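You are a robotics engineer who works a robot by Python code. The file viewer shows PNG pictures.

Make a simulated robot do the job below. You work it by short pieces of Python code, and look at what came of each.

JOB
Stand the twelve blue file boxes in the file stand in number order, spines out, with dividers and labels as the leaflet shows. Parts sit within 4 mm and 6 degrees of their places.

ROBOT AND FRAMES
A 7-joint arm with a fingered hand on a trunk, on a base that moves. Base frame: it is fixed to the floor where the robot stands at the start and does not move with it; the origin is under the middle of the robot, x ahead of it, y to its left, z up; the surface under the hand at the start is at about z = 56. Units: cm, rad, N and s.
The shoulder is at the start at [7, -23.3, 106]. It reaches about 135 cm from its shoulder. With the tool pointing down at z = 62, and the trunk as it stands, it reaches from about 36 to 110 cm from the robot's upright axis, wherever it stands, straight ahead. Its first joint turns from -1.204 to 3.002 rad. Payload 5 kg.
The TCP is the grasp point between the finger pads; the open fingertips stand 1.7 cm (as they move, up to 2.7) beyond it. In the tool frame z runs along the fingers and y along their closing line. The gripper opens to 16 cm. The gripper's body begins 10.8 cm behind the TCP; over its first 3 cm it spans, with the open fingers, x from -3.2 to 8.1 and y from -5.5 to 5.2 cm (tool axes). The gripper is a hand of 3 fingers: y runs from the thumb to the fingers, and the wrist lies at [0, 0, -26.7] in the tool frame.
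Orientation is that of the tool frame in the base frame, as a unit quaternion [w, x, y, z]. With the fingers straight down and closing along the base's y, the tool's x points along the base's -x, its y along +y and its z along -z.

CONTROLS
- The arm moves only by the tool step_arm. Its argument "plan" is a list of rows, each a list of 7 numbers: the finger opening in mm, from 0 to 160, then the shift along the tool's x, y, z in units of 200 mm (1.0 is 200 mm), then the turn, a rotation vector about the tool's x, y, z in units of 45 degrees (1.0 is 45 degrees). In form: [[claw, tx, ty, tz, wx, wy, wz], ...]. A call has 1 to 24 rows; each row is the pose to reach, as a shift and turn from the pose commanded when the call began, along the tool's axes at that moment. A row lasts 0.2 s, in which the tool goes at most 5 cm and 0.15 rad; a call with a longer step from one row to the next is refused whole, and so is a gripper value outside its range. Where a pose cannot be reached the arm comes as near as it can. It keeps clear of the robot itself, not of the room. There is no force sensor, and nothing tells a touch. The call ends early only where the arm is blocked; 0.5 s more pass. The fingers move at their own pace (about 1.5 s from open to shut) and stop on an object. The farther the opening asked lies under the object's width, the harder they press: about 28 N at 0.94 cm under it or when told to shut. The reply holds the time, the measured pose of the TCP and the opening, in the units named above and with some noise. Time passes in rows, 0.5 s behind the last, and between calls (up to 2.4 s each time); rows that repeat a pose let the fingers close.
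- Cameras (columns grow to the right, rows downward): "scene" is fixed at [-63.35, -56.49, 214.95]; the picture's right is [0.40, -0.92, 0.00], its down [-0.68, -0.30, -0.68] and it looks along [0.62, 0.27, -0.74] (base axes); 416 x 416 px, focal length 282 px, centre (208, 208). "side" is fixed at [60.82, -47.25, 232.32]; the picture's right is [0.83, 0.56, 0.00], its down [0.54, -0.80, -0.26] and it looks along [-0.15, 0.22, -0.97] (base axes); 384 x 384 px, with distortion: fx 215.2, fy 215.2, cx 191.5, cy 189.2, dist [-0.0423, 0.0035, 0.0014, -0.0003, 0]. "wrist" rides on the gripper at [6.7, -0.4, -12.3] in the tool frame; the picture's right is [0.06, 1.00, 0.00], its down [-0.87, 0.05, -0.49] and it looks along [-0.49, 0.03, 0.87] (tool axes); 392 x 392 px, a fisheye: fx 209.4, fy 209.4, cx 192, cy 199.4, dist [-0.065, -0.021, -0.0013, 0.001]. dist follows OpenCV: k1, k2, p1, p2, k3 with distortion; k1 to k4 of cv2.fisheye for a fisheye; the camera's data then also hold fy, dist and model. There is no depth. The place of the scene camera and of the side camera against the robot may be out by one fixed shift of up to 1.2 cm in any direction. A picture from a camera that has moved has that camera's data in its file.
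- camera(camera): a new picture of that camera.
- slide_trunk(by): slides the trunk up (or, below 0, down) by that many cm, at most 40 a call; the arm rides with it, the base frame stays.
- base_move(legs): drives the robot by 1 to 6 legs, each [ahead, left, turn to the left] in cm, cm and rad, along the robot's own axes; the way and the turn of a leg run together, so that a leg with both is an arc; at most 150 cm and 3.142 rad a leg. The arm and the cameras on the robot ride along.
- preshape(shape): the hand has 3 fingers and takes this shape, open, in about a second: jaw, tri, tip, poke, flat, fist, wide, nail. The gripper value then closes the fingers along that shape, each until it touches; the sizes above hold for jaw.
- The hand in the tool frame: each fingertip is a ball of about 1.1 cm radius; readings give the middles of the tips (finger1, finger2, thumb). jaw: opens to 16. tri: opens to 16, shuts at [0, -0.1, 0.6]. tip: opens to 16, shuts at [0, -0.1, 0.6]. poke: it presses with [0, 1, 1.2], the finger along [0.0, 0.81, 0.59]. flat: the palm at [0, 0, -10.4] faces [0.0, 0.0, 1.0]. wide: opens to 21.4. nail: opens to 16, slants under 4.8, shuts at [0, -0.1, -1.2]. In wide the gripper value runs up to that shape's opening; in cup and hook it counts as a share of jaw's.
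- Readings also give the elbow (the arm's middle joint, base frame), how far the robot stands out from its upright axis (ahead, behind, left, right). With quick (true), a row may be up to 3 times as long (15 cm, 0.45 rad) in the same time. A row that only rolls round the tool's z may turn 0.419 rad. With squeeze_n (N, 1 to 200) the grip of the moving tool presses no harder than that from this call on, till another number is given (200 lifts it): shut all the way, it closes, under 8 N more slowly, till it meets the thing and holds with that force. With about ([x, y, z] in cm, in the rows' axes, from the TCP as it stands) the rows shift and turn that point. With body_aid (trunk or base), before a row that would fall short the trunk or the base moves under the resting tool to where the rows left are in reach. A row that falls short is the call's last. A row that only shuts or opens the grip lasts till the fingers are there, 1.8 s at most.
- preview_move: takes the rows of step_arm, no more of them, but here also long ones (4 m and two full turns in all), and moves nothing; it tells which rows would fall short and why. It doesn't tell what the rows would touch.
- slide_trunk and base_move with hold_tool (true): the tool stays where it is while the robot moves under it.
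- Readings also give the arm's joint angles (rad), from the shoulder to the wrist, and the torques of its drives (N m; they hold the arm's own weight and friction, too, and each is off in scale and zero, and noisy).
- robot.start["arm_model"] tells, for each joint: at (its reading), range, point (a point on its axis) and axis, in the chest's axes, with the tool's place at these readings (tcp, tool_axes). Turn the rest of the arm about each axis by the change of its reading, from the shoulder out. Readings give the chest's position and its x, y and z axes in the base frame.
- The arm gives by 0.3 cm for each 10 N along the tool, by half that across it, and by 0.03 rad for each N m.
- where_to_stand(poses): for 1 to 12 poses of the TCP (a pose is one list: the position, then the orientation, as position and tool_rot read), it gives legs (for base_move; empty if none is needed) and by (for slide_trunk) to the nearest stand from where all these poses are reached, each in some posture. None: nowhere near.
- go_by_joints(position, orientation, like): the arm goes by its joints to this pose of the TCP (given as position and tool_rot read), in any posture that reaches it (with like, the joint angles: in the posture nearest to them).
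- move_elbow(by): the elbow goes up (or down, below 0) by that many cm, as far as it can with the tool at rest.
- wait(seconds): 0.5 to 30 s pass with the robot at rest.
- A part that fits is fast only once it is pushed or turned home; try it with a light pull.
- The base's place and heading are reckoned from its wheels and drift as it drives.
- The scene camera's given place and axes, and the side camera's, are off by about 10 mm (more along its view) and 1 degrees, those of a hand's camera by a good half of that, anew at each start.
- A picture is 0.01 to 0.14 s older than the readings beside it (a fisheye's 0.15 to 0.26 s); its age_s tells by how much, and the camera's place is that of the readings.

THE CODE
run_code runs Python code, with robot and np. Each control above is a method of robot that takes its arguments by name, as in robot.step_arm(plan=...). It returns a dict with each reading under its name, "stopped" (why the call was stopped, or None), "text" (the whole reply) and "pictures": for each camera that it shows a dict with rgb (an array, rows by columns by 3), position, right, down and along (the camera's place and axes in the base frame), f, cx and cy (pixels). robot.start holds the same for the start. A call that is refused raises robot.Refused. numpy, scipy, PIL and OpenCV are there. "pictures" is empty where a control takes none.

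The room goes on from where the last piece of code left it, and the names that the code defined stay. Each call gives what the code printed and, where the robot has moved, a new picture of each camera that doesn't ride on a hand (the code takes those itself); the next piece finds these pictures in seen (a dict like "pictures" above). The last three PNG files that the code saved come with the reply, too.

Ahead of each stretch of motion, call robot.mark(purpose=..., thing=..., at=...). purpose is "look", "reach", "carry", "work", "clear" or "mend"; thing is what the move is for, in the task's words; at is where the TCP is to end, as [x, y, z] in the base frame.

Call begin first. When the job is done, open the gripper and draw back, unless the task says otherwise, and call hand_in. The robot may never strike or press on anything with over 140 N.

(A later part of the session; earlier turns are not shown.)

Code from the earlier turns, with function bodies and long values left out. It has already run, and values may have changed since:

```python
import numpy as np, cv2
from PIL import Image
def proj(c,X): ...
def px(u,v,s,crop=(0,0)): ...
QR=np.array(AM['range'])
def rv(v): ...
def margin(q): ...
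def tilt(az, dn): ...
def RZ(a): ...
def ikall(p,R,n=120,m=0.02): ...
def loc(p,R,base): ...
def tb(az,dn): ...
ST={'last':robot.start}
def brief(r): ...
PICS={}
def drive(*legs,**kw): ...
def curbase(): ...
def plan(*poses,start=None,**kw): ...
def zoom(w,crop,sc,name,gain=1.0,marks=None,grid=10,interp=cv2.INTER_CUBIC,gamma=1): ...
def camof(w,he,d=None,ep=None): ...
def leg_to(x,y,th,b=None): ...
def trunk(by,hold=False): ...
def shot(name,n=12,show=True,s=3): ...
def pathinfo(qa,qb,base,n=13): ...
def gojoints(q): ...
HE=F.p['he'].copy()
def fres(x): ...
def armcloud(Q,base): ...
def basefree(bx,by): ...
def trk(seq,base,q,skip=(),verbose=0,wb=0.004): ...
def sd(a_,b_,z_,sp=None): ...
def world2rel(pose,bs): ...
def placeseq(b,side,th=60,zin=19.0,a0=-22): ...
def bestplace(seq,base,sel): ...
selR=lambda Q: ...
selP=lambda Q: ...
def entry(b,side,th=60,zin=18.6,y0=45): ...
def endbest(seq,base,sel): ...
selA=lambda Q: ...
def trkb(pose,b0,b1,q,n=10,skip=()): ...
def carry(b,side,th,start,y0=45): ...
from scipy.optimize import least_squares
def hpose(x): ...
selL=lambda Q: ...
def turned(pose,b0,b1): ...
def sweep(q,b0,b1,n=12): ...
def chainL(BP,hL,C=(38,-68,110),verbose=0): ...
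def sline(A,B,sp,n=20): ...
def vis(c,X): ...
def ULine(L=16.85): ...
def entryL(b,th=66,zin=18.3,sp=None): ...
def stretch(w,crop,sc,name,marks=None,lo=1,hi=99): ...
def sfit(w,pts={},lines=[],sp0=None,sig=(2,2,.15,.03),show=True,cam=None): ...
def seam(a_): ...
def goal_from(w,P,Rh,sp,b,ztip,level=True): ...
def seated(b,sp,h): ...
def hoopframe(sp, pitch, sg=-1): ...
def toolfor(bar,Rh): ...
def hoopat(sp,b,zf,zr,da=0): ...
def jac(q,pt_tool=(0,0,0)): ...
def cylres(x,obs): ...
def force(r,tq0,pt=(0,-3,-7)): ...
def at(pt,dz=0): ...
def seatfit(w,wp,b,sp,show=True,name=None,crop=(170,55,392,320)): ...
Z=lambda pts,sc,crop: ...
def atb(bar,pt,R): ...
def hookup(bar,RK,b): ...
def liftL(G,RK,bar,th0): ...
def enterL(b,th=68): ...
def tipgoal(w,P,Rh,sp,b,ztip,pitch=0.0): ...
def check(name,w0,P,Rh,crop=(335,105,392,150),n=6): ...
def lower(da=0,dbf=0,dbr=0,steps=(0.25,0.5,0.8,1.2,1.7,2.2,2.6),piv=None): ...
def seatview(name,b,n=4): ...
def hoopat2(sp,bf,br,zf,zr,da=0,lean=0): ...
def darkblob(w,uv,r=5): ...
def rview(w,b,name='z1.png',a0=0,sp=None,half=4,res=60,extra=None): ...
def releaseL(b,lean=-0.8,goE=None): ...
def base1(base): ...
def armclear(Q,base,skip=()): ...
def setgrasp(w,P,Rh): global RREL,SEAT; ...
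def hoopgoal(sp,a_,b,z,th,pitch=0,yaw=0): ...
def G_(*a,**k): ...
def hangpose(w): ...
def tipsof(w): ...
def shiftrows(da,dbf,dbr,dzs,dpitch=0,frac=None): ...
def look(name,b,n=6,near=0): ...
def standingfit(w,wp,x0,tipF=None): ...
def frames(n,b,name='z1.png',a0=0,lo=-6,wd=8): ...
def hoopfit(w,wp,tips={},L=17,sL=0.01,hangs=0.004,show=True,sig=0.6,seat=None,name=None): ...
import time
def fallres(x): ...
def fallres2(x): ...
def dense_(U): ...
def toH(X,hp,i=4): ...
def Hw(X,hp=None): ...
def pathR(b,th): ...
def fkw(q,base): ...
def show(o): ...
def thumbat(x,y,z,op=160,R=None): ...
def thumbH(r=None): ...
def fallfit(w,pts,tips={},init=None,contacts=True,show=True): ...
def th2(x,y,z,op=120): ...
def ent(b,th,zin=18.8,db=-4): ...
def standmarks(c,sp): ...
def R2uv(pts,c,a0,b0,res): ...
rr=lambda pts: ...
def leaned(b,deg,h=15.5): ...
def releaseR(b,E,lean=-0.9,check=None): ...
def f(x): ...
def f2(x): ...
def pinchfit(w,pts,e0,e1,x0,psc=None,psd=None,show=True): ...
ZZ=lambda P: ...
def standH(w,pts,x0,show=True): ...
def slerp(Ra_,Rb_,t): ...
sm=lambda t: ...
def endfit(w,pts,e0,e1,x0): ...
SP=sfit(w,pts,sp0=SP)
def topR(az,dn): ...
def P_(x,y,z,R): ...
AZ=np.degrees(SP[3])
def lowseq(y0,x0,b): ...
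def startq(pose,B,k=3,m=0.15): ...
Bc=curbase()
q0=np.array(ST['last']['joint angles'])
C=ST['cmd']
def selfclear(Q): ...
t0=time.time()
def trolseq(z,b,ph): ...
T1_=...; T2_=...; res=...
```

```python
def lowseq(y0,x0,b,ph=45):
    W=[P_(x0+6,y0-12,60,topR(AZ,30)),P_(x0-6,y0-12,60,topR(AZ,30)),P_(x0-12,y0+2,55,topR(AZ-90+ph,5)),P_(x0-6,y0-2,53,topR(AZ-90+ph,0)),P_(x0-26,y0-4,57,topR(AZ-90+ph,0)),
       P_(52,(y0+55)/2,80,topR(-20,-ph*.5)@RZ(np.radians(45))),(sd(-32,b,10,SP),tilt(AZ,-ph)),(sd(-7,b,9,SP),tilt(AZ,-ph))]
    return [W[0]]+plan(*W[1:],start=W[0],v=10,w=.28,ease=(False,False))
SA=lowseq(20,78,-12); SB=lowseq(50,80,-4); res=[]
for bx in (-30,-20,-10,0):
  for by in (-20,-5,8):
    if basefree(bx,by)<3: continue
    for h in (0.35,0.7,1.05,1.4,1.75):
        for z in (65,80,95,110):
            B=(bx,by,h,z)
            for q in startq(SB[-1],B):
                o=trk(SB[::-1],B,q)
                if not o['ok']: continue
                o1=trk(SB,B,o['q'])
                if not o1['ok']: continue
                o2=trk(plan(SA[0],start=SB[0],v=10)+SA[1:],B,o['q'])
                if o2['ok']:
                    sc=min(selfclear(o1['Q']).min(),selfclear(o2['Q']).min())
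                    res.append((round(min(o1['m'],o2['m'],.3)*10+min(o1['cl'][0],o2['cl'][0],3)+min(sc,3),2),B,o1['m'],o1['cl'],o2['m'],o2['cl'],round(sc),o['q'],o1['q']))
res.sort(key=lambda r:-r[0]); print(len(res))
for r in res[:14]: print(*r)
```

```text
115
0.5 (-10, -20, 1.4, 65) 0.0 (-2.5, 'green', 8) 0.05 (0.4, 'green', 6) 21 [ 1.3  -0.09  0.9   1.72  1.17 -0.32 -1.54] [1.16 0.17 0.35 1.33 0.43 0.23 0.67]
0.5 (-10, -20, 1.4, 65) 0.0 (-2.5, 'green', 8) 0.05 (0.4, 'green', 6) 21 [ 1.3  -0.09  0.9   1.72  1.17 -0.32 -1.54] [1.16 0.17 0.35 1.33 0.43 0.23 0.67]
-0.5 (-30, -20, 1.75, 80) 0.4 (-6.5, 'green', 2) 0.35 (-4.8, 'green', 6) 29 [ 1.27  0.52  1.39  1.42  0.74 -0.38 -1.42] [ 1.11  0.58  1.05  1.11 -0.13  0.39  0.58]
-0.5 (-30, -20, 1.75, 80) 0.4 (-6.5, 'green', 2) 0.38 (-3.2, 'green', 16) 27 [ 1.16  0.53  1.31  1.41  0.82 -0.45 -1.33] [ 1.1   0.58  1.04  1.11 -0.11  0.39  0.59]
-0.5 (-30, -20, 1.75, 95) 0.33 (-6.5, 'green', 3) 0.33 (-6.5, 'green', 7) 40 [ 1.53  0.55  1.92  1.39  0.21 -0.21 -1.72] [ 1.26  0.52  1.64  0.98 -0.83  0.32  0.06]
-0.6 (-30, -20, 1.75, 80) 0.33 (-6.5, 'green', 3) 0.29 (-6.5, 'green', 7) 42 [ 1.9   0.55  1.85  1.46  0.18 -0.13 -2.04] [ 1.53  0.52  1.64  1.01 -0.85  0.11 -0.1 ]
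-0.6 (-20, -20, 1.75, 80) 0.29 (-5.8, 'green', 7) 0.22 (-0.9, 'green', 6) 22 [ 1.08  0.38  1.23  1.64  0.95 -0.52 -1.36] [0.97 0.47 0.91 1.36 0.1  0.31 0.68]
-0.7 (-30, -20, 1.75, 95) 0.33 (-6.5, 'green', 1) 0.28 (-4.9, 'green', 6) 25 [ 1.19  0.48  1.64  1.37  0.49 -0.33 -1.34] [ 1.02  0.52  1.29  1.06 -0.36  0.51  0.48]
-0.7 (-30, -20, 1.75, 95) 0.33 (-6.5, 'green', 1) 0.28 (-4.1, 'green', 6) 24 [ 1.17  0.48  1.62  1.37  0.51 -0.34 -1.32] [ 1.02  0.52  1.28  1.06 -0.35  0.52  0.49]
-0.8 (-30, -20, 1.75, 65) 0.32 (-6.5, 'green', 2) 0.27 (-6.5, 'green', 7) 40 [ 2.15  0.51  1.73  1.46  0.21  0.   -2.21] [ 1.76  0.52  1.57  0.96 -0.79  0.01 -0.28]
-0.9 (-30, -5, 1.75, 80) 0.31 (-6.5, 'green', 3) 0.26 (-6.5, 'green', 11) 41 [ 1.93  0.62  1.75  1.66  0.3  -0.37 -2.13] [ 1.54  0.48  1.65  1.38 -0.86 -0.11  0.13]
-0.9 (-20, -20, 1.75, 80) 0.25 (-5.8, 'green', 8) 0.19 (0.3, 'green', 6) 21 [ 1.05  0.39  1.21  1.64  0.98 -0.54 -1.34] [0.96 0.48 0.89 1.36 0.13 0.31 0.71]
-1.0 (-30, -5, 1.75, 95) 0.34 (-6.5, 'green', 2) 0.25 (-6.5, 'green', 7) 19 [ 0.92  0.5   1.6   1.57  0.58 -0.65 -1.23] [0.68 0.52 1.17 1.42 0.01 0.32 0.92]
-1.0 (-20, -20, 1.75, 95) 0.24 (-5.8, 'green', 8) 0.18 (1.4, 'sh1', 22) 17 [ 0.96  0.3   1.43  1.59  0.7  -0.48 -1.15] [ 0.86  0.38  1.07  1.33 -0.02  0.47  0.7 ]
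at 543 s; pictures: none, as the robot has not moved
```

```python
res=[]
for bx in (-10,0,10,20,30):
  for by in (-24,-14,-4):
    if basefree(bx,by)<2: continue
    for h in (1.2,1.5,1.8,2.1,2.4):
        for z in (65,80,95,110,125):
            B=(bx,by,h,z)
            for q in startq(SB[-1],B):
                o=trk(SB[::-1],B,q)
                if not o['ok']: continue
                o1=trk(SB,B,o['q'])
                if not o1['ok']: continue
                o2=trk(plan(SA[0],start=SB[0],v=10)+SA[1:],B,o['q'])
                sc=selfclear(o1['Q']).min()
                res.append((round(min(o1['m'],.3)*10+min(o1['cl'][0],3)+min(sc,3),2),B,o1['m'],o1['cl'],o2['ok'],o2['m'],o2['cl'],round(sc),o['q'],o1['q']))
res.sort(key=lambda r:-r[0]); print(len(res))
for r in res[:16]: print(*r)
```

```text
412
5.0 (30, -24, 2.4, 125) 0.06 (1.4, 'sh1', 18) True 0.01 (1.4, 'sh1', 22) 17 [ 0.68 -0.06  1.98  1.9   0.51 -0.26 -0.58] [0.54 0.03 1.56 1.73 0.1  0.84 0.73]
4.9 (30, -24, 2.4, 125) 0.05 (1.4, 'sh1', 18) True 0.01 (1.4, 'sh1', 22) 19 [ 0.78 -0.01  2.09  1.9   0.39 -0.23 -0.64] [ 0.59  0.04  1.63  1.73 -0.02  0.84  0.67]
4.7 (30, -24, 2.4, 125) 0.03 (1.4, 'green', 10) True 0.01 (1.4, 'sh1', 22) 23 [ 0.92  0.08  2.25  1.91  0.2  -0.21 -0.75] [ 0.7   0.05  1.76  1.72 -0.27  0.83  0.55]
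4.6 (20, -24, 2.1, 125) 0.02 (1.4, 'sh1', 18) True 0.01 (1.4, 'sh1', 22) 29 [ 1.12  0.08  2.31  1.82 -0.07 -0.17 -0.98] [ 0.97  0.03  1.94  1.55 -0.94  0.71  0.19]
4.6 (30, -24, 2.1, 65) 0.02 (1.4, 'sh1', 18) False 0 (10.2, 'green', 0) 32 [ 1.33 -0.01  0.96  2.38  1.16 -0.03 -1.86] [0.98 0.29 0.62 1.94 0.42 0.13 0.18]
4.6 (30, -24, 2.1, 65) 0.02 (1.4, 'sh1', 18) False 0 (10.2, 'green', 0) 32 [ 1.33 -0.01  0.96  2.38  1.16 -0.03 -1.86] [0.98 0.29 0.62 1.94 0.42 0.13 0.18]
4.5 (20, -24, 2.1, 125) 0.01 (1.4, 'sh1', 18) True 0.01 (1.4, 'sh1', 22) 13 [ 0.71 -0.14  1.79  1.8   0.46 -0.23 -0.65] [ 0.51 -0.    1.24  1.61  0.21  0.85  0.8 ]
4.4 (30, -24, 2.1, 80) 0.0 (1.4, 'sh1', 18) False 0 (10.5, 'sh1', 0) 25 [ 1.02 -0.07  1.11  2.38  1.19 -0.21 -1.57] [0.69 0.27 0.65 1.98 0.57 0.25 0.38]
4.4 (30, -24, 2.1, 80) 0.0 (1.4, 'sh1', 18) False 0 (10.5, 'sh1', 0) 25 [ 1.02 -0.07  1.11  2.38  1.19 -0.21 -1.57] [0.69 0.27 0.65 1.98 0.57 0.25 0.38]
4.4 (30, -24, 2.1, 95) 0.0 (1.4, 'sh1', 18) False 0 (10.5, 'sh1', 0) 18 [ 0.68 -0.15  1.16  2.28  1.2  -0.33 -1.16] [0.48 0.19 0.68 1.95 0.67 0.41 0.58]
4.4 (30, -24, 2.1, 95) 0.0 (1.4, 'sh1', 18) False 0 (10.5, 'sh1', 0) 18 [ 0.68 -0.15  1.16  2.28  1.2  -0.33 -1.16] [0.48 0.19 0.68 1.95 0.67 0.41 0.58]
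4.4 (30, -24, 2.1, 110) 0.0 (1.4, 'sh1', 18) False 0 (10.5, 'sh1', 0) 7 [ 0.41 -0.22  1.13  2.09  1.16 -0.37 -0.73] [0.37 0.09 0.75 1.84 0.71 0.61 0.78]
4.4 (30, -24, 2.1, 110) 0.0 (1.4, 'sh1', 18) False 0 (10.5, 'sh1', 0) 7 [ 0.41 -0.22  1.13  2.09  1.16 -0.37 -0.73] [0.37 0.09 0.75 1.84 0.71 0.61 0.78]
4.4 (30, -24, 2.1, 110) 0.0 (1.4, 'sh1', 18) False 0 (7.1, 'green', 2) 34 [ 1.47 -0.    2.35  2.13 -0.17 -0.2  -1.14] [ 1.37 -0.04  2.12  1.79 -1.25  0.44  0.01]
4.4 (30, -24, 2.1, 125) 0.0 (1.4, 'sh1', 18) False 0 (10.5, 'sh1', 0) 27 [ 1.21 -0.05  2.38  1.89 -0.14 -0.09 -0.95] [ 1.12 -0.04  2.12  1.58 -1.23  0.66  0.  ]
3.7 (10, -24, 1.8, 110) 0.01 (0.6, 'green', 9) False 0 (10.5, 'sh1', 0) 13 [ 0.7  -0.19  1.31  1.87  0.76 -0.35 -0.85] [0.51 0.13 0.67 1.59 0.6  0.6  0.9 ]
at 543 s; pictures: none, as the robot has not moved
```

```python
for B1 in [(-18,-20,1.4,Bc[3]),(-18,-20,1.25,Bc[3])]:
  B2=B1[:3]+(B1[3]-40,); print(B1,turned(C,Bc,B2)[0].round(),sweep(q0,B1,B2))
  tgt=P_(58,24,70,topR(AZ,22))
  Q=ikall(*loc(*tgt,B2),n=16,m=.12); Q=Q[Q[:,1]<1.6]
  for q in Q:
    dev,sink,cl,L_,self_,P=pathinfo(q0,q,B2); print(q,'m %.2f'%margin(q),'E',armcloud(q[None],B2)[0][0,3].round(),'clear %.0f'%armclear(q,B2)[0][0],'dev %.0f sink %.0f cl %.0f L %.0f self %.0f'%(dev,sink,cl,L_,self_))
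```

```text
(-18, -20, 1.4, 151.9) [61. 14. 72.] (9.7, 'green')
[ 0.23 -0.25  0.53  2.12  1.08 -0.48 -0.77] m 0.15 E [-4.  0. 59.] clear 21 dev 20 sink 0 cl 0 L 51 self 28
[ 0.15 -0.1   0.37  2.11  1.27 -0.54 -0.73] m 0.20 E [ 3. -5. 57.] clear 22 dev 24 sink 0 cl -1 L 61 self 29
(-18, -20, 1.25, 151.9) [65.  2. 72.] (17.0, 'green')
[ 0.19 -0.14  0.21  2.05  1.27 -0.5  -0.72] m 0.20 E [ 3. -5. 58.] clear 22 dev 25 sink 0 cl -2 L 73 self 28
at 543 s; pictures: none, as the robot has not moved
```

```python
def jseq(qa,qb,B,k=1.0,n=None,bump=np.zeros(3)):
    ts=np.linspace(0,1,11)[1:]; S=[fkw(qa+(qb-qa)*t,B) for t in ts]; P=np.array([p for p,R in S]); p0=fkw(qa,B)[0]; lin=p0+(P[-1]-p0)*ts[:,None]
    return [(lin[i]+k*(P[i]-lin[i])+np.array(bump)*np.sin(np.pi*ts[i]),S[i][1]) for i in range(len(S))]
for B1 in [(-20,-20,1.45,Bc[3]),(-24,-20,1.45,Bc[3]),(-24,-20,1.6,Bc[3])]:
  B2=B1[:3]+(B1[3]-40,); C2=turned(C,Bc,B2); print(B1,C2[0].round(),sweep(q0,Bc,B1),sweep(q0,B1,B2))
  tgt=P_(60,26,70,topR(AZ,22)); Q=ikall(*loc(*tgt,B2),n=16,m=.12); Q=Q[Q[:,1]<1.6]; qb=Q[(1/(np.minimum(Q-QR[:,0],QR[:,1]-Q)+.02)).sum(1).argmin()]
  for k in (0.3,0.7):
    W=jseq(q0,qb,B2,k); S=plan(*W,start=C2); o=trk(S,B2,q0); print('  ',k,len(S),W[4][0].round(),show(o),selfclear(o['Q']).min() if o['ok'] else '')
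```

```text
(-20, -20, 1.45, 151.9) [57. 18. 72.] (12.0, 'leaf') (7.1, 'green')
   0.3 23 [63. 20. 75.] {'ok': True, 'q': array([ 1.57, -0.3 ,  2.33,  2.09, -0.41, -0.37, -1.32]), 'm': 0.09, 'cl': (6.8, 'green', 17)} 34.13012168203853
   0.7 23 [69. 17. 80.] {'ok': True, 'q': array([ 0.42, -0.33,  0.84,  2.08,  0.83, -0.46, -0.82]), 'm': 0.02, 'cl': (-1.1, 'green', 4)} 8.497765444509106
(-24, -20, 1.45, 151.9) [53. 18. 72.] (12.0, 'leaf') (6.3, 'green')
   0.3 23 [61. 19. 75.] {'ok': True, 'q': array([ 1.45, -0.32,  2.16,  2.04, -0.24, -0.38, -1.3 ]), 'm': 0.07, 'cl': (3.2, 'green', 9)} 33.26751560509477
   0.7 23 [67. 16. 80.] {'ok': True, 'q': array([ 0.54, -0.33,  1.01,  2.03,  0.69, -0.46, -0.86]), 'm': 0.05, 'cl': (-1.3, 'green', 4)} 13.949267654984403
(-24, -20, 1.6, 151.9) [46. 29. 72.] (12.0, 'leaf') (4.7, 'green')
   0.3 23 [57. 25. 74.] {'ok': True, 'q': array([ 1.17, -0.26,  1.88,  2.08,  0.04, -0.44, -1.14]), 'm': 0.14, 'cl': (-4.0, 'green', 20)} 33.33292408333493
   0.7 23 [62. 23. 78.] {'ok': True, 'q': array([ 0.54, -0.24,  1.16,  2.07,  0.67, -0.52, -0.84]), 'm': 0.16, 'cl': (-3.6, 'green', 4)} 14.49273096280944
at 543 s; pictures: none, as the robot has not moved
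```

```python
def pickseg(y0,x0,ph):
    W=[P_(x0+6,y0-12,60,topR(AZ,30)),P_(x0-6,y0-12,60,topR(AZ,30)),P_(x0-12,y0+2,55,topR(AZ-90+ph,5)),P_(x0-6,y0-2,53,topR(AZ-90+ph,0)),P_(x0-26,y0-6,57,topR(AZ-90+ph,0))]
    return [W[0]]+plan(*W[1:],start=W[0],v=10,w=.28,ease=(False,False))
def placeseg(b,ph,h=9): return [(sd(a_,b,h+.5,SP),tilt(AZ,-ph)) for a_ in (-31,-23,-15,-7)]
def evalB(B,PK,PL,skip=()):
    best=None
    for q in startq(PK[len(PK)//2],B,k=2,m=.1):
        o0=trk(PK[:len(PK)//2][::-1],B,q,skip)
        if not o0['ok']: continue
        o1=trk(PK,B,o0['q'],skip)
        if not o1['ok']: continue
        Q=ikall(*loc(*PL[0],B),n=40,m=.1)
        if len(Q)==0: continue
        qb=Q[(((Q-o1['q'])[:,:6]**2).sum(1)*.5+.15*(1/(np.minimum(Q-QR[:,0],QR[:,1]-Q)+.02)).sum(1)).argmin()]
        o2=trk(jseq(o1['q'],qb,B,.6)+PL,B,o1['q'],skip)
        if not o2['ok']: continue
        m=min(o1['m'],o2['m']); cl=min(o1['cl'],o2['cl'],key=lambda c:c[0]); sc=min(selfclear(o1['Q']).min(),selfclear(o2['Q']).min())
        r=(round(min(m,.3)*10+min(cl[0],3)+min(sc,3),2),B,o1['m'],o2['m'],cl,round(sc),o0['q'],o2['q'])
        if best is None or r[0]>best[0]: best=r
    return best
for nm,PK,PL in (('right',pickseg(20,78,45),placeseg(-8,45,11)),('left',pickseg(50,80,50),placeseg(-8,50,12))):
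    res=[]
    for bx in (-30,-20,-10,5,20):
      for by in (-22,-8,6):
        if basefree(bx,by)<2: continue
        for h in (0.4,0.7,1.0,1.3,1.6,2.0,2.4):
            for z in (65,80,95,110):
                r=evalB((bx,by,h,z),PK,PL)
                if r: res.append(r)
    res.sort(key=lambda r:-r[0]); print(nm,len(res))
    for r in res[:8]: print(*r)
```

```text
right 124
7.2 (-30, -8, 1.6, 110) 0.26 0.27 (1.6, 'sh1', 13) 3 [ 0.03  0.28  1.49  1.68  0.07 -0.91 -0.04] [0.54 0.44 0.88 1.31 0.32 0.49 1.18]
6.9 (-30, -22, 1.6, 95) 0.23 0.25 (1.6, 'sh1', 13) 20 [ 0.96  0.37  1.61  1.74  0.55 -0.8  -1.34] [0.94 0.45 0.87 1.09 0.08 0.53 0.82]
6.7 (-30, -22, 1.6, 110) 0.21 0.22 (1.6, 'sh1', 13) 22 [ 0.73  0.29  1.72  1.6   0.27 -0.71 -0.95] [ 0.87  0.41  1.06  0.97 -0.11  0.72  0.74]
6.5 (-20, -22, 2.0, 110) 0.34 0.35 (0.5, 'green', 10) 22 [ 0.44  0.4   2.09  1.77  0.18 -0.86 -0.75] [ 0.62  0.52  1.45  1.32 -0.11  0.55  0.79]
6.22 (5, -22, 2.4, 110) 0.22 0.31 (1.3, 'green', 5) 3 [ 0.18  0.02  2.33  2.13  0.13 -0.97 -0.23] [ 0.46  0.41  1.73  1.77 -0.01  0.42  0.8 ]
5.9 (-20, -22, 1.6, 95) 0.13 0.15 (1.6, 'sh1', 13) 13 [ 0.71  0.21  1.44  1.96  0.73 -0.93 -1.19] [0.81 0.36 0.72 1.33 0.3  0.43 0.9 ]
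5.9 (-20, -22, 1.6, 110) 0.13 0.15 (1.6, 'sh1', 13) 7 [ 0.3   0.12  1.36  1.81  0.45 -0.85 -0.5 ] [0.69 0.32 0.77 1.22 0.35 0.61 1.03]
5.8 (-30, -22, 2.4, 110) 0.12 0.44 (1.6, 'sh1', 13) 15 [-0.26  0.46  2.5   1.36  0.07 -0.8  -0.24] [-0.12  0.88  2.01  0.93  0.21  0.65  1.2 ]
left 152
4.4 (20, -22, 2.0, 110) 0.06 0.1 (0.8, 'sh1', 13) 8 [ 0.46 -0.17  1.22  2.04  1.01 -0.45 -0.76] [0.4  0.06 0.91 1.89 0.41 0.57 0.75]
3.9 (20, -22, 2.0, 80) 0.01 0.04 (0.8, 'sh1', 13) 27 [ 1.05 -0.01  1.16  2.31  1.14 -0.33 -1.6 ] [0.69 0.31 0.73 2.01 0.41 0.14 0.46]
3.9 (20, -22, 2.0, 95) 0.01 0.03 (0.8, 'sh1', 13) 16 [ 0.76 -0.11  1.26  2.21  1.05 -0.43 -1.2 ] [0.49 0.2  0.8  1.99 0.45 0.34 0.62]
1.9 (20, -22, 2.0, 65) 0.03 0.08 (-1.4, 'green', 2) 32 [ 1.34  0.06  1.01  2.3   1.17 -0.16 -1.89] [0.97 0.38 0.65 1.95 0.33 0.01 0.3 ]
1.8 (-10, -22, 1.6, 110) 0.1 0.09 (-2.1, 'green', 8) 21 [ 0.99 -0.05  1.57  1.59  0.43 -0.28 -1.06] [ 0.8   0.08  1.08  1.39 -0.23  0.66  0.59]
1.7 (5, -8, 1.6, 65) 0.01 0.05 (-1.4, 'green', 8) 22 [ 1.3  -0.05  0.92  2.26  1.32 -0.36 -1.99] [ 0.91  0.38  0.36  1.95  0.52 -0.14  0.56]
1.6 (-20, -22, 1.3, 80) 0.01 0.04 (-1.5, 'green', 8) 32 [ 1.17 -0.08  0.99  1.46  0.94 -0.34 -1.23] [1.1  0.17 0.43 1.14 0.27 0.47 0.8 ]
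1.5 (-20, -22, 1.3, 65) 0.02 0.05 (-1.7, 'green', 8) 34 [ 1.37 -0.06  0.96  1.44  1.05 -0.27 -1.41] [1.3  0.18 0.43 1.07 0.23 0.38 0.68]
at 543 s; pictures: none, as the robot has not moved
```

```python
B1=(-30,-20,1.6,Bc[3]); B2=(-30,-20,1.6,100); print(sweep(q0,Bc,B1),turned(C,Bc,B1)[0])
tgt=P_(58,26,70,topR(AZ,22)); Q=ikall(*loc(*tgt,B2),n=16,m=.12); Q=Q[Q[:,1]<1.6]
for q in Q:
    dev,sink,cl,L_,self_,P=pathinfo(q0,q,B1); print(q,'m %.2f'%margin(q),'E',armcloud(q[None],B2)[0][0,3].round(),'down',sweep(q,B1,B2),'dev %.0f sink %.0f cl %.0f L %.0f self %.0f'%(dev,sink,cl,L_,self_))
qb=Q[np.abs(Q[:,4]-0.85).argmin()]
for k in (0.4,0.7,1):
    W=jseq(q0,qb,B1,k); S=plan(*W,start=turned(C,Bc,B1)); o=trk(S,B1,q0); print('  ',k,len(S),W[4][0].round(),show(o),sweep(o['q'],B1,B2))
```

```text
(12.0, 'leaf') [ 40.49  28.81 112.1 ]
[ 1.92  0.14  2.36  2.14 -0.49 -0.55 -1.71] m 0.21 E [  2.  41. 117.] down (11.2, 'green') dev 2 sink 0 cl 15 L 21 self 62
[ 1.78  0.02  2.21  2.14 -0.29 -0.52 -1.62] m 0.36 E [ -5.  43. 109.] down (6.0, 'green') dev 2 sink 0 cl 15 L 21 self 62
[ 1.61 -0.08  2.04  2.14 -0.1  -0.51 -1.54] m 0.32 E [-10.  44. 101.] down (0.8, 'green') dev 2 sink 0 cl 15 L 21 self 62
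[ 1.43 -0.15  1.86  2.14  0.1  -0.51 -1.45] m 0.25 E [-14.  43.  91.] down (-4.9, 'green') dev 1 sink 0 cl 15 L 21 self 62
[ 1.24 -0.19  1.67  2.14  0.29 -0.52 -1.36] m 0.21 E [-16.  40.  82.] down (-6.5, 'green') dev 1 sink 0 cl 15 L 21 self 62
[ 1.04 -0.19  1.47  2.14  0.49 -0.55 -1.28] m 0.21 E [-16.  36.  72.] down (-2.3, 'green') dev 2 sink 0 cl 15 L 21 self 60
[ 0.85 -0.16  1.27  2.13  0.68 -0.58 -1.2 ] m 0.24 E [-14.  30.  64.] down (3.3, 'green') dev 3 sink 0 cl 14 L 24 self 56
[ 0.67 -0.09  1.09  2.12  0.88 -0.62 -1.12] m 0.31 E [-10.  24.  57.] down (10.0, 'green') dev 4 sink 0 cl 13 L 29 self 51
[ 0.51  0.01  0.92  2.11  1.08 -0.68 -1.05] m 0.39 E [-5. 17. 52.] down (14.1, 'green') dev 7 sink 0 cl 12 L 35 self 47
[ 0.37  0.13  0.76  2.1   1.27 -0.74 -0.99] m 0.20 E [ 2. 10. 49.] down (17.9, 'green') dev 10 sink 0 cl 10 L 42 self 46
[-0.19  0.69  0.75  2.1  -1.27 -1.87  2.15] m 0.14 E [ 31. -17.  59.] down (27.9, 'sh1') dev 15 sink 0 cl 10 L 55 self 57
[-0.3   0.76  0.72  2.11 -1.08 -1.84  2.09] m 0.17 E [ 33. -20.  62.] down (27.9, 'sh1') dev 18 sink 0 cl 10 L 63 self 57
[-0.39  0.83  0.7   2.12 -0.88 -1.81  2.02] m 0.20 E [ 36. -22.  66.] down (27.9, 'sh1') dev 21 sink 0 cl 9 L 70 self 58
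[-0.49  0.88  0.68  2.13 -0.68 -1.79  1.94] m 0.22 E [ 38. -24.  69.] down (26.6, 'trolley') dev 24 sink 0 cl 9 L 77 self 58
[-0.58  0.94  0.67  2.14 -0.49 -1.78  1.86] m 0.23 E [ 40. -26.  73.] down (26.2, 'trolley') dev 26 sink 0 cl 9 L 84 self 58
[-0.67  1.    0.66  2.14 -0.29 -1.77  1.78] m 0.24 E [ 41. -26.  76.] down (26.4, 'stack') dev 29 sink 0 cl 9 L 91 self 58
[-0.76  1.06  0.66  2.14 -0.1  -1.76  1.69] m 0.25 E [ 43. -27.  80.] down (26.2, 'stack') dev 31 sink 0 cl 9 L 97 self 58
[-0.86  1.11  0.66  2.14  0.1  -1.76  1.6 ] m 0.25 E [ 44. -26.  83.] down (26.5, 'stack') dev 33 sink 0 cl 9 L 104 self 59
[-0.96  1.17  0.67  2.14  0.29 -1.77  1.52] m 0.19 E [ 46. -25.  87.] down (27.5, 'stack') dev 36 sink 0 cl 9 L 111 self 59
   0.4 23 [ 53.  25. 119.] {'ok': True, 'q': array([ 0.95, -0.18,  1.38,  2.13,  0.58, -0.56, -1.24]), 'm': 0.15, 'cl': (23.0, 'leaf', 2)} (0.2, 'green')
   0.7 23 [ 55.  24. 120.] {'ok': True, 'q': array([ 0.81, -0.15,  1.23,  2.13,  0.73, -0.59, -1.18]), 'm': 0.16, 'cl': (21.2, 'green', 22)} (4.8, 'green')
   1 23 [ 58.  22. 121.] {'ok': True, 'q': array([ 0.49,  0.02,  0.9 ,  2.11,  1.1 , -0.69, -1.04]), 'm': 0.16, 'cl': (19.6, 'green', 8)} (14.6, 'green')
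at 543 s; pictures: none, as the robot has not moved
```

```python
robot.mark(purpose='reach',thing='file box',at=[58,26,70])
drive(leg_to(-30,-20,1.6))
B2=curbase()[:3]+(100,); Q=ikall(*loc(*tgt,B2),n=60,m=.12); Q=Q[Q[:,1]<1.6]; qb=Q[np.abs(Q-[0.6,-0.05,1.0,2.11,0.98,-0.65,-1.08]).max(1).argmin()]; print(qb)
gojoints(qb); r=robot.preshape(shape='jaw'); ST['last']=r; ST['grip']=160
print(sweep(np.array(r['joint angles']),curbase(),B2))
trunk(-30); w=shot('w105',n=8); trunk(100-ST['last']['chest position'][2]); w=shot('w106',n=16)
```

```text
t 545.4 stop None pos [40.77, 28.58, 112.52] open 2.14 q [1.431, -0.086, 2.21, 2.374, -0.442, -1.548, 1.639] elbow [-10.15, 42.59, 142.01] base [-30.17, -20.01, 1.594] chest [-29.51, -19.54, 152.02]
  meas-cmd [0.16 0.21 0.42] [-0.38 -0.18 -0.22]
[ 0.59 -0.05  1.    2.11  0.97 -0.65 -1.08]
t 550.6 stop None pos [58.06, 26.06, 122.05] open 2.14 q [1.058, -0.211, 1.47, 2.164, 0.492, -0.555, -1.297] elbow [-15.75, 35.96, 124.95] base [-30.14, -19.99, 1.593] chest [-29.37, -19.45, 151.97]
  err [0.06 0.06 0.03] [-0.    0.15 -0.07] dq [ 0.46 -0.16  0.47  0.05 -0.48  0.09 -0.21]
time_s: 550.6
position: [58.06, 26.06, 122.05]
tool_rot: [0.382, 0.568, 0.605, 0.407]
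opening: 2.14
shape: nail
fingertips: [[1.48, 2.11, -1.19], [-1.53, 2.19, -1.25], [-0.03, -2.29, -1.32]]
joint angles: [1.058, -0.211, 1.47, 2.164, 0.492, -0.555, -1.297]
joint torques: [43.75, 4.28, -19.05, 7.74, -2.8, 0.35, 0.13]
elbow: [-15.75, 35.96, 124.95]
trunk travel left (down, up): [-91.1, 2.9]
robot x, y, heading: [-30.14, -19.99, 1.593]
stands out: [65.6, 28.0, 28.0, 90.7]
chest position: [-29.37, -19.45, 151.97]
chest axes: [[-0.0252, 0.9997, -0.004], [-0.9997, -0.0251, 0.0034], [0.0033, 0.0041, 1.0]]
Traceback (most recent call last):
  File "code255", line 4, in <module>
    gojoints(qb); r=robot.preshape(shape='jaw'); ST['last']=r; ST['grip']=160
    ~~~~~~~~^^^^
  File "code39", line 6, in gojoints
    if r['stopped'] or np.abs(np.array(r['joint angles'])-q).max()>0.35: print(r['text']); raise RuntimeError('other posture')
                                                                                           ^^^^^^^^^^^^^^^^^^^^^^^^^^^^^^^^^^^
RuntimeError: other posture
at 551 s; pictures: scene, side
```

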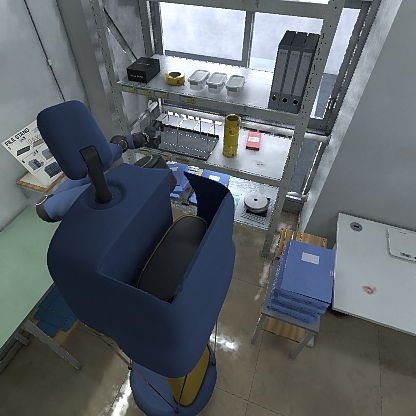

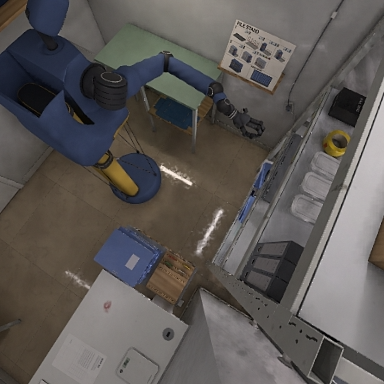

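```python
r=robot.move_elbow(by=-16); ST['last']=r; brief(r)
B2=curbase()[:3]+(100,); cl=sweep(np.array(r['joint angles']),curbase(),B2); print(cl); assert cl[0]>6
r=robot.preshape(shape='jaw'); ST['last']=r; ST['grip']=160
trunk(-30); w=shot('w105',n=8); trunk(100-ST['last']['chest position'][2]); w=shot('w106',n=16)
```

```text
t 552.4 stop None pos [58.09, 26.1, 122.06] open 2.14 q [0.667, -0.101, 1.066, 2.149, 0.908, -0.63, -1.14] elbow [-10.23, 23.86, 109.02] base [-30.14, -19.99, 1.594] chest [-29.33, -19.53, 151.99]
(10.2, 'green')
t 557.5 stop None pos [58.0, 26.02, 92.2] open 16.0 q [0.665, -0.099, 1.066, 2.145, 0.908, -0.632, -1.134] elbow [-10.14, 23.66, 79.09] base [-30.14, -19.99, 1.593] chest [-29.46, -19.69, 122.08]
  meas-cmd [0.   0.02 0.18] [0.02 0.04 0.04]
t 560.8 stop None pos [57.89, 26.02, 70.0] open 16.0 q [0.665, -0.098, 1.066, 2.143, 0.908, -0.632, -1.136] elbow [-9.95, 23.57, 56.95] base [-30.14, -19.99, 1.593] chest [-29.47, -19.64, 100.2]
  meas-cmd [-0.11  0.02  0.06] [0.08 0.33 0.09]
at 561 s; pictures: scene, side, w105.png, w106.png
```

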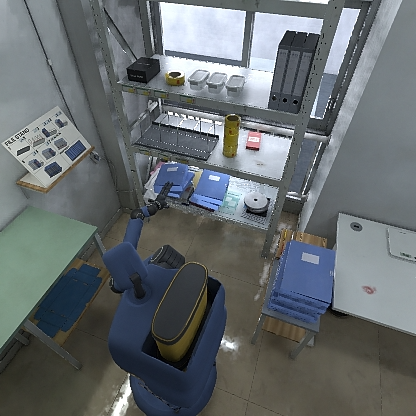

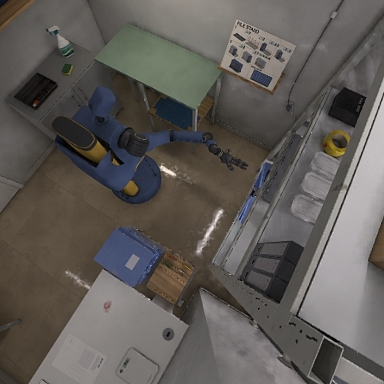

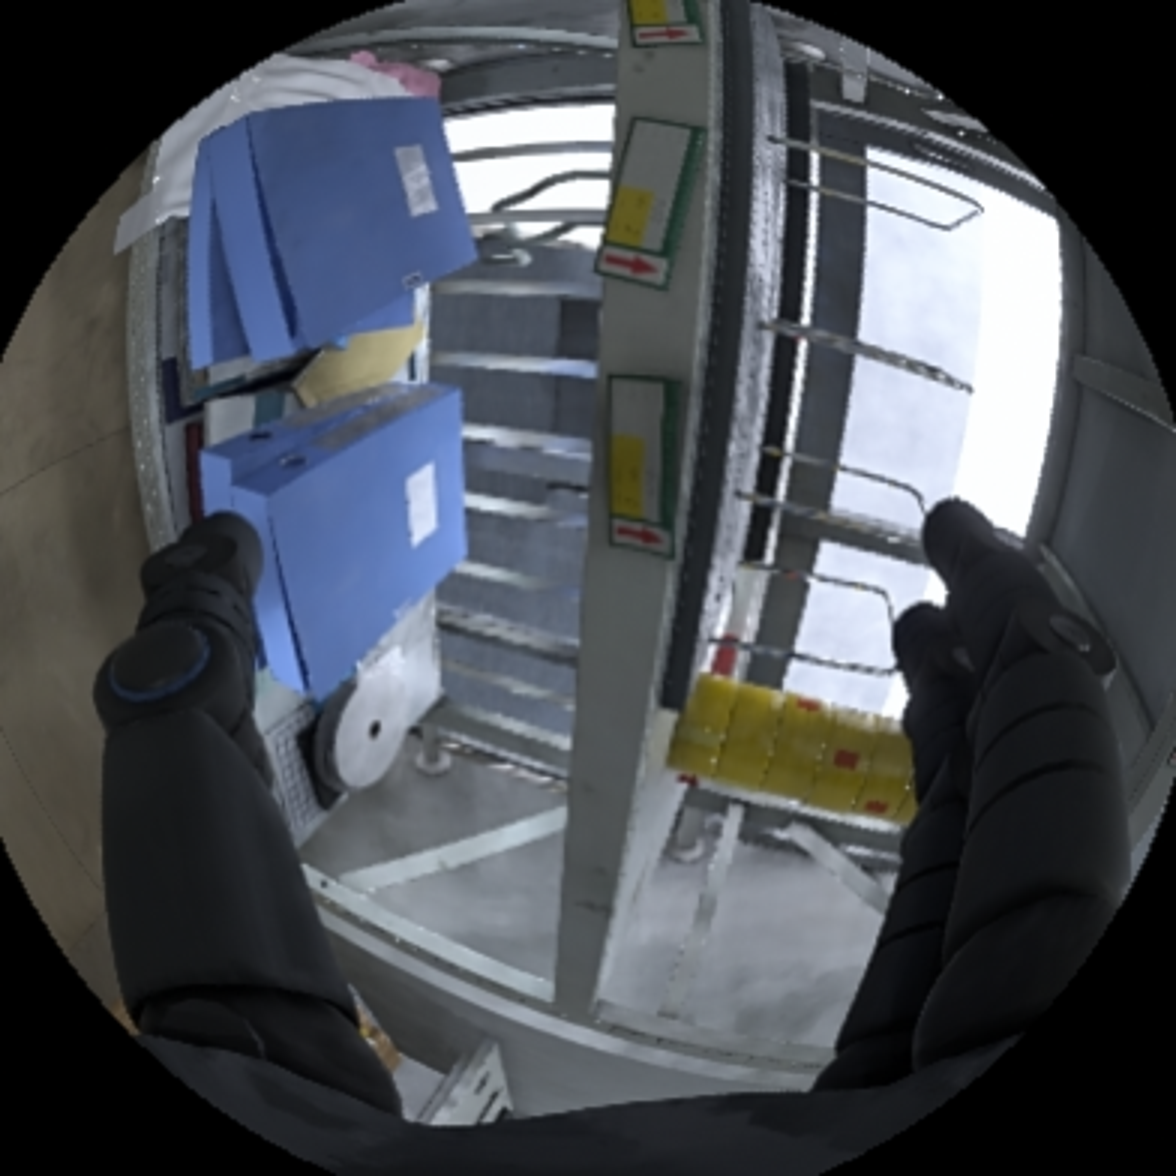

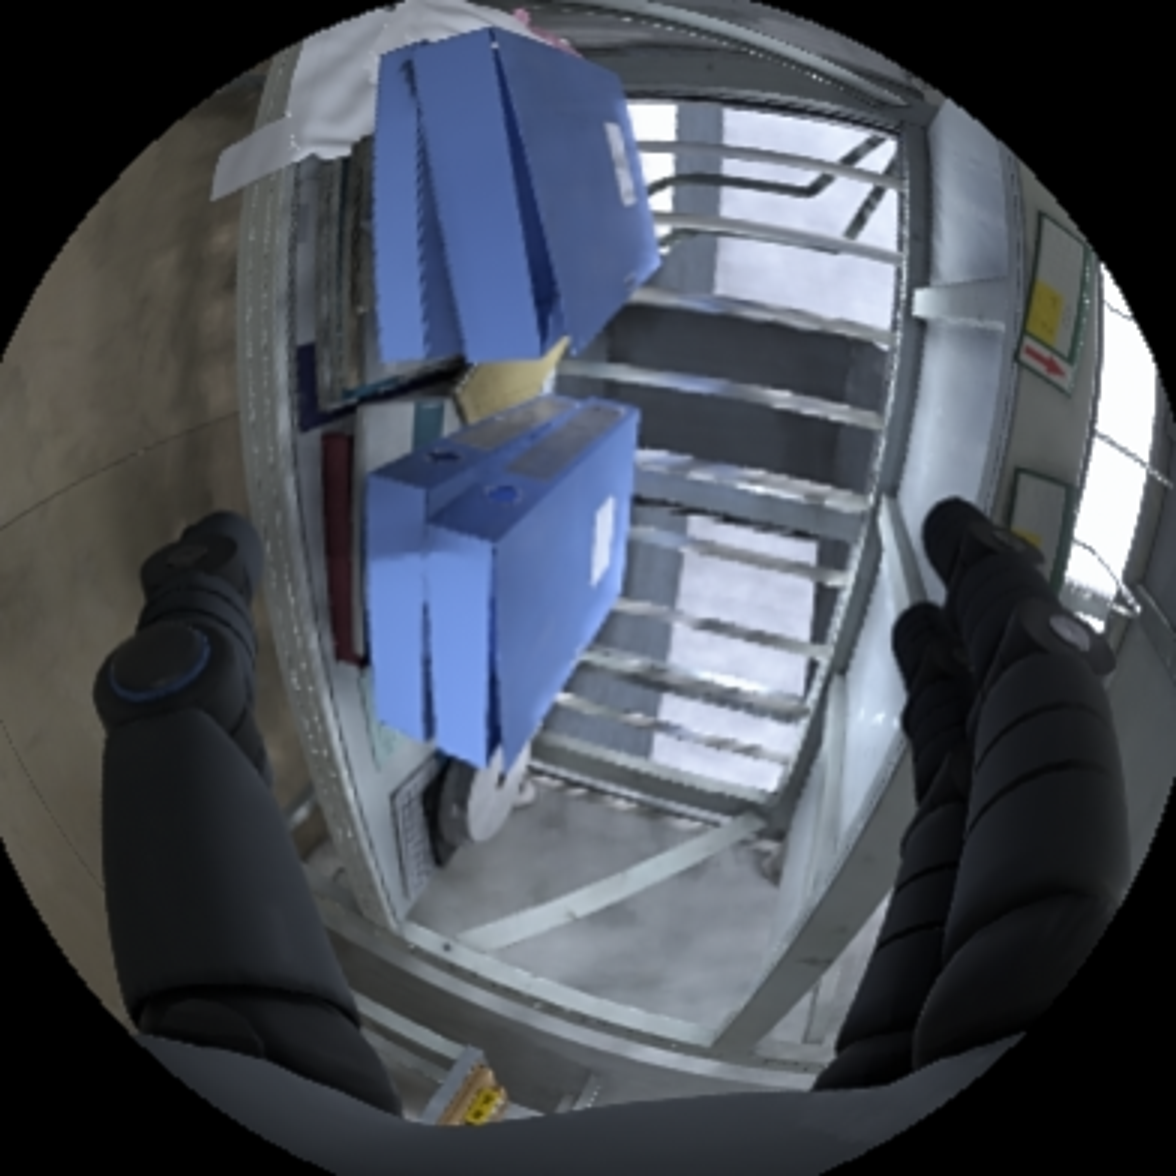

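```python
zoom(PICS['w106'],(95,0,235,135),8,'a.png',gain=1.6,grid=10,gamma=.9)
zoom(PICS['w106'],(95,120,235,265),8,'b.png',gain=1.3,grid=10)
zoom(PICS['w105'],(45,15,175,245),5,'c.png',gain=1.4,grid=10)
```

```text
at 561 s; pictures: a.png, b.png, c.png
```

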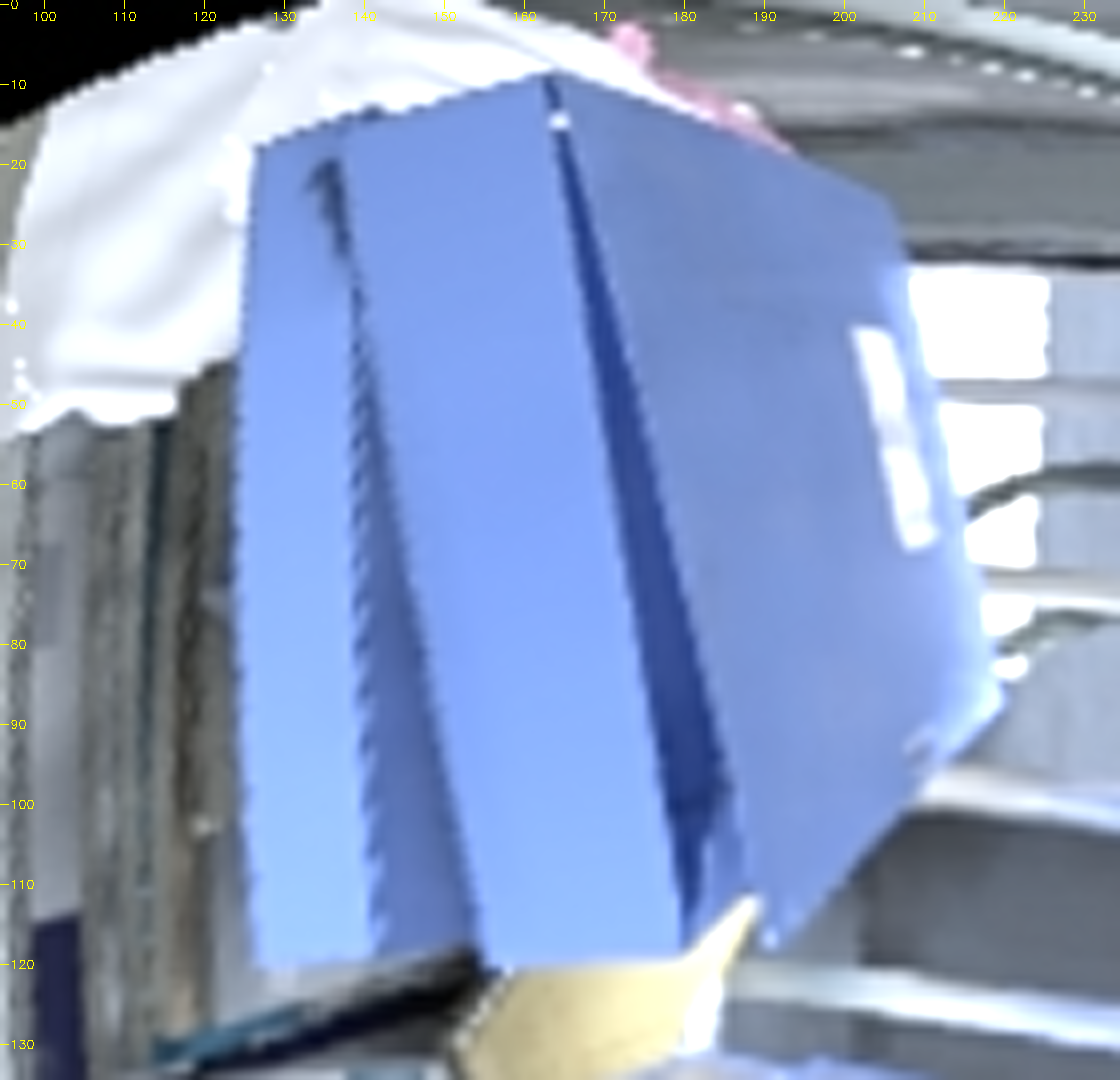

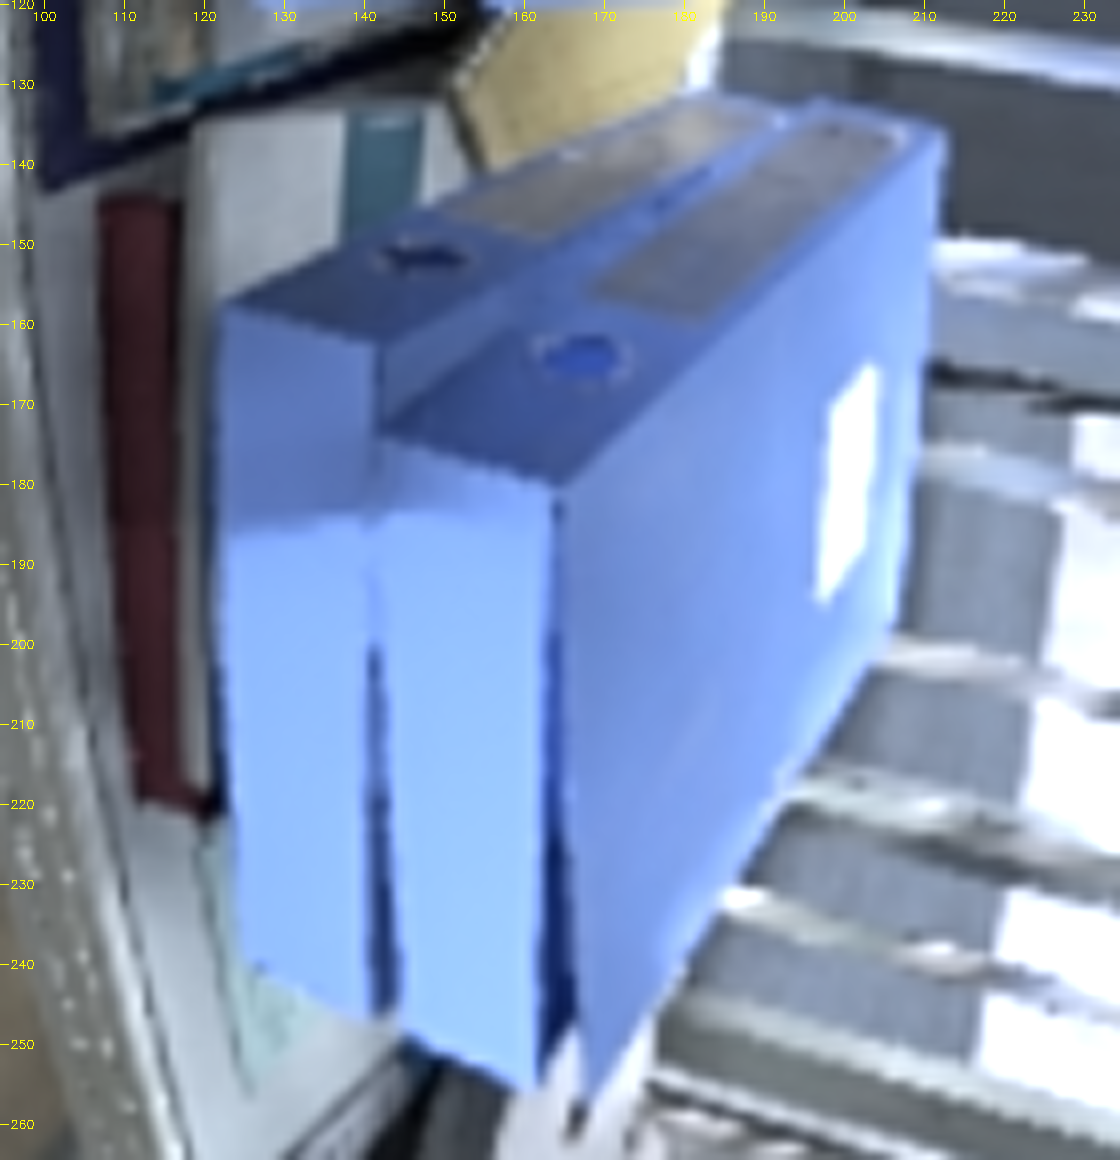

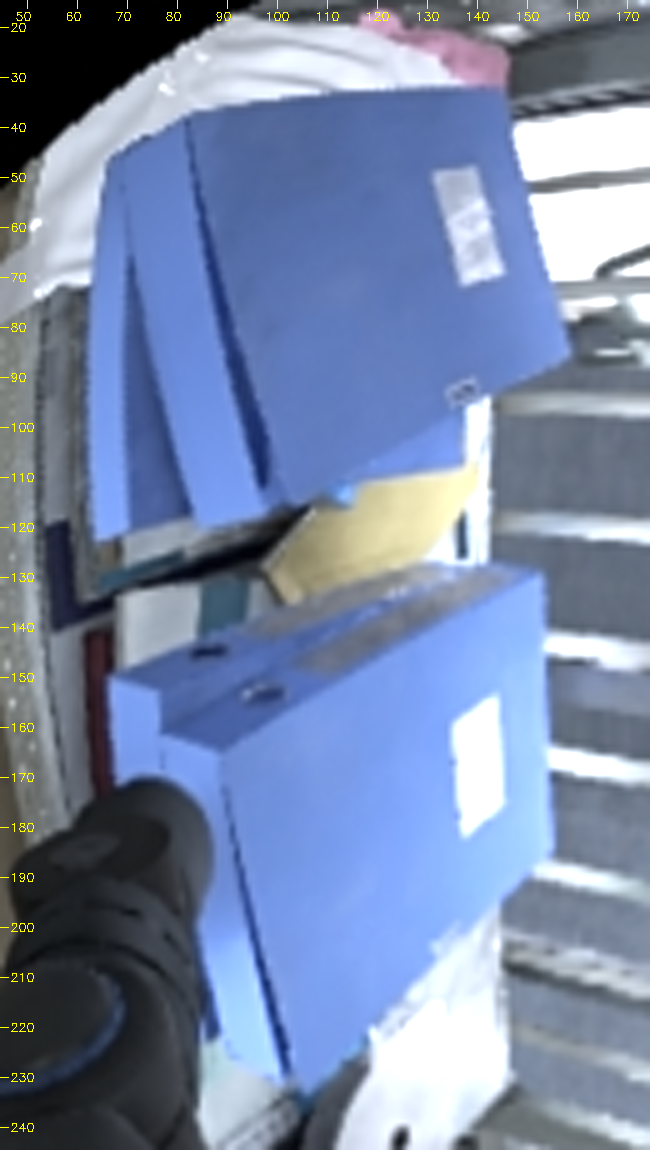

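```python
def bcorner(k,dims,lid=0):
    H_,D_,T_=dims; u=-H_/2 if k[0]=='B' else H_/2; v=D_/2 if k[1]=='S' else -D_/2; n=T_/2 if k[2] in '+L' else -T_/2
    if k[2]=='L' and k[1]=='F': n+=lid
    return np.array([u,v,n])
def bedges(P,R,dims):
    E=[('BS+','TS+'),('BS-','TS-'),('BF+','TF+'),('BF-','TF-'),('BS+','BF+'),('BS-','BF-'),('TS+','TF+'),('TS-','TF-'),('BS+','BS-'),('BF+','BF-'),('TS+','TS-'),('TF+','TF-')]
    return [np.linspace(bcorner(a_,dims),bcorner(b_,dims),16)@R.T+P for a_,b_ in E]
def bmarks(c,P,R,dims,col=(0,255,0)): return [(vis(c,L),col,1) for L in bedges(P,R,dims) if len(vis(c,L))>1]
A6=lambda u,v:px(u,v,8,(95,0)); B6=lambda u,v:px(u,v,8,(95,120)); C5=lambda u,v:px(u,v,5,(45,15))
OBSV={'RT':{'w106':{'BS+':B6(558,487),'BS-':B6(380,432),'BF+':B6(535,1092),'BF-':B6(400,1030),'BFL':B6(588,1108),'TS+':B6(946,132),'TS-':B6(815,100),'TFL':B6(895,622)},
            'w105':{'BS+':C5(220,751),'BS-':C5(160,730),'TS+':C5(543,572),'TFL':C5(554,850),'BFL':C5(305,1100)}},
      'RB':{'w106':{'BS-':B6(222,303),'BS+':B6(378,343),'BF-':B6(240,957),'BF+':B6(370,1018),'TS-':B6(690,98)},'w105':{'BS-':C5(108,675),'BS+':C5(160,688)}},
      'LT':{'w106':{'BS+':A6(548,72),'BS-':A6(335,122),'BF+':A6(683,960),'BF-':A6(485,968),'BFL':A6(772,950),'TS+':A6(890,200),'TFL':A6(1006,700)},
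            'w105':{'BS+':C5(187,113),'BS-':C5(124,148),'BF-':C5(196,530),'BF+':C5(268,512),'TS+':C5(505,87),'TFL':C5(571,353),'BFL':C5(292,508)}},
      'LB':{'w106':{'BS-':A6(256,148),'BF-':A6(256,965),'BF+':A6(378,962)},'w105':{'BS-':C5(108,158),'BF-':C5(95,542),'BF+':C5(130,535)}}}
BX={}
def lowfit(nm,T0,x0):
    def f(x):
        R=rv(x[3:6]); out=[(x[6:9]-[32,24,T0])/[.5,.5,.3],[(x[9]-1)/1],x[3:5]/.03]
        for k,d in OBSV[nm].items():
            c=camof(PICS[k],HE); out+=[(proj(c,x[:3]+R@bcorner(kk,x[6:9],x[9]))[0]-uv)/.6 for kk,uv in d.items()]
        return np.concatenate(out)
    o=least_squares(f,np.r_[x0,0,0,0,32,24,T0,1]); x=o.x; R=rv(x[3:6]); BX[nm]=(x[:3],R,x[6:9])
    print(nm,x[:3].round(1),'rot',np.degrees(x[3:6]).round(1),'dims',x[6:9],'lid %.1f'%x[9],'rms %.1f'%np.sqrt((o.fun**2).mean()),[ (x[:3]+R@bcorner(k,x[6:9])).round(1).tolist() for k in ('BS-','BF-','TS+')])
lowfit('RT',5.5,[95,8,54]); lowfit('RB',5.5,[95,10,48]); lowfit('LT',5.5,[95,42,58]); lowfit('LB',3.5,[95,42,53])
Image.fromarray(np.hstack([zoom(PICS[k],(40,0,240,270),4,None,gain=1.3,grid=0,marks=sum([bmarks(camof(PICS[k],HE),*BX[n]) for n in BX],[])) for k in ('w105','w106')])).save('a.png')
```

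```text
RT [97.6  7.6 51.9] rot [5.9 0.7 9.2] dims [32.16 23.94  5.38] lid 1.8 rms 0.8 [[79.8, 17.1, 50.5], [83.6, -6.4, 48.0], [111.6, 21.7, 55.7]]
RB [96.9  8.6 46.2] rot [4.9 1.2 3.2] dims [32.   23.73  5.35] lid 1.0 rms 0.8 [[80.2, 19.7, 44.9], [81.5, -3.9, 42.8], [112.3, 21.1, 49.6]]
LT [93.4 44.5 52.3] rot [-5.6  4.5 17.9] dims [32.13 24.02  5.28] lid 2.0 rms 1.0 [[74.3, 50.7, 50.1], [81.7, 27.9, 52.1], [105.1, 61.0, 52.4]]
LB [92.1 41.4 49.5] rot [-3.8 -0.4  5.1] dims [32.   23.64  3.61] lid 1.0 rms 0.7 [[75.2, 51.6, 46.8], [77.3, 28.1, 48.4], [107.0, 54.7, 50.5]]
at 561 s; pictures: a.png
```

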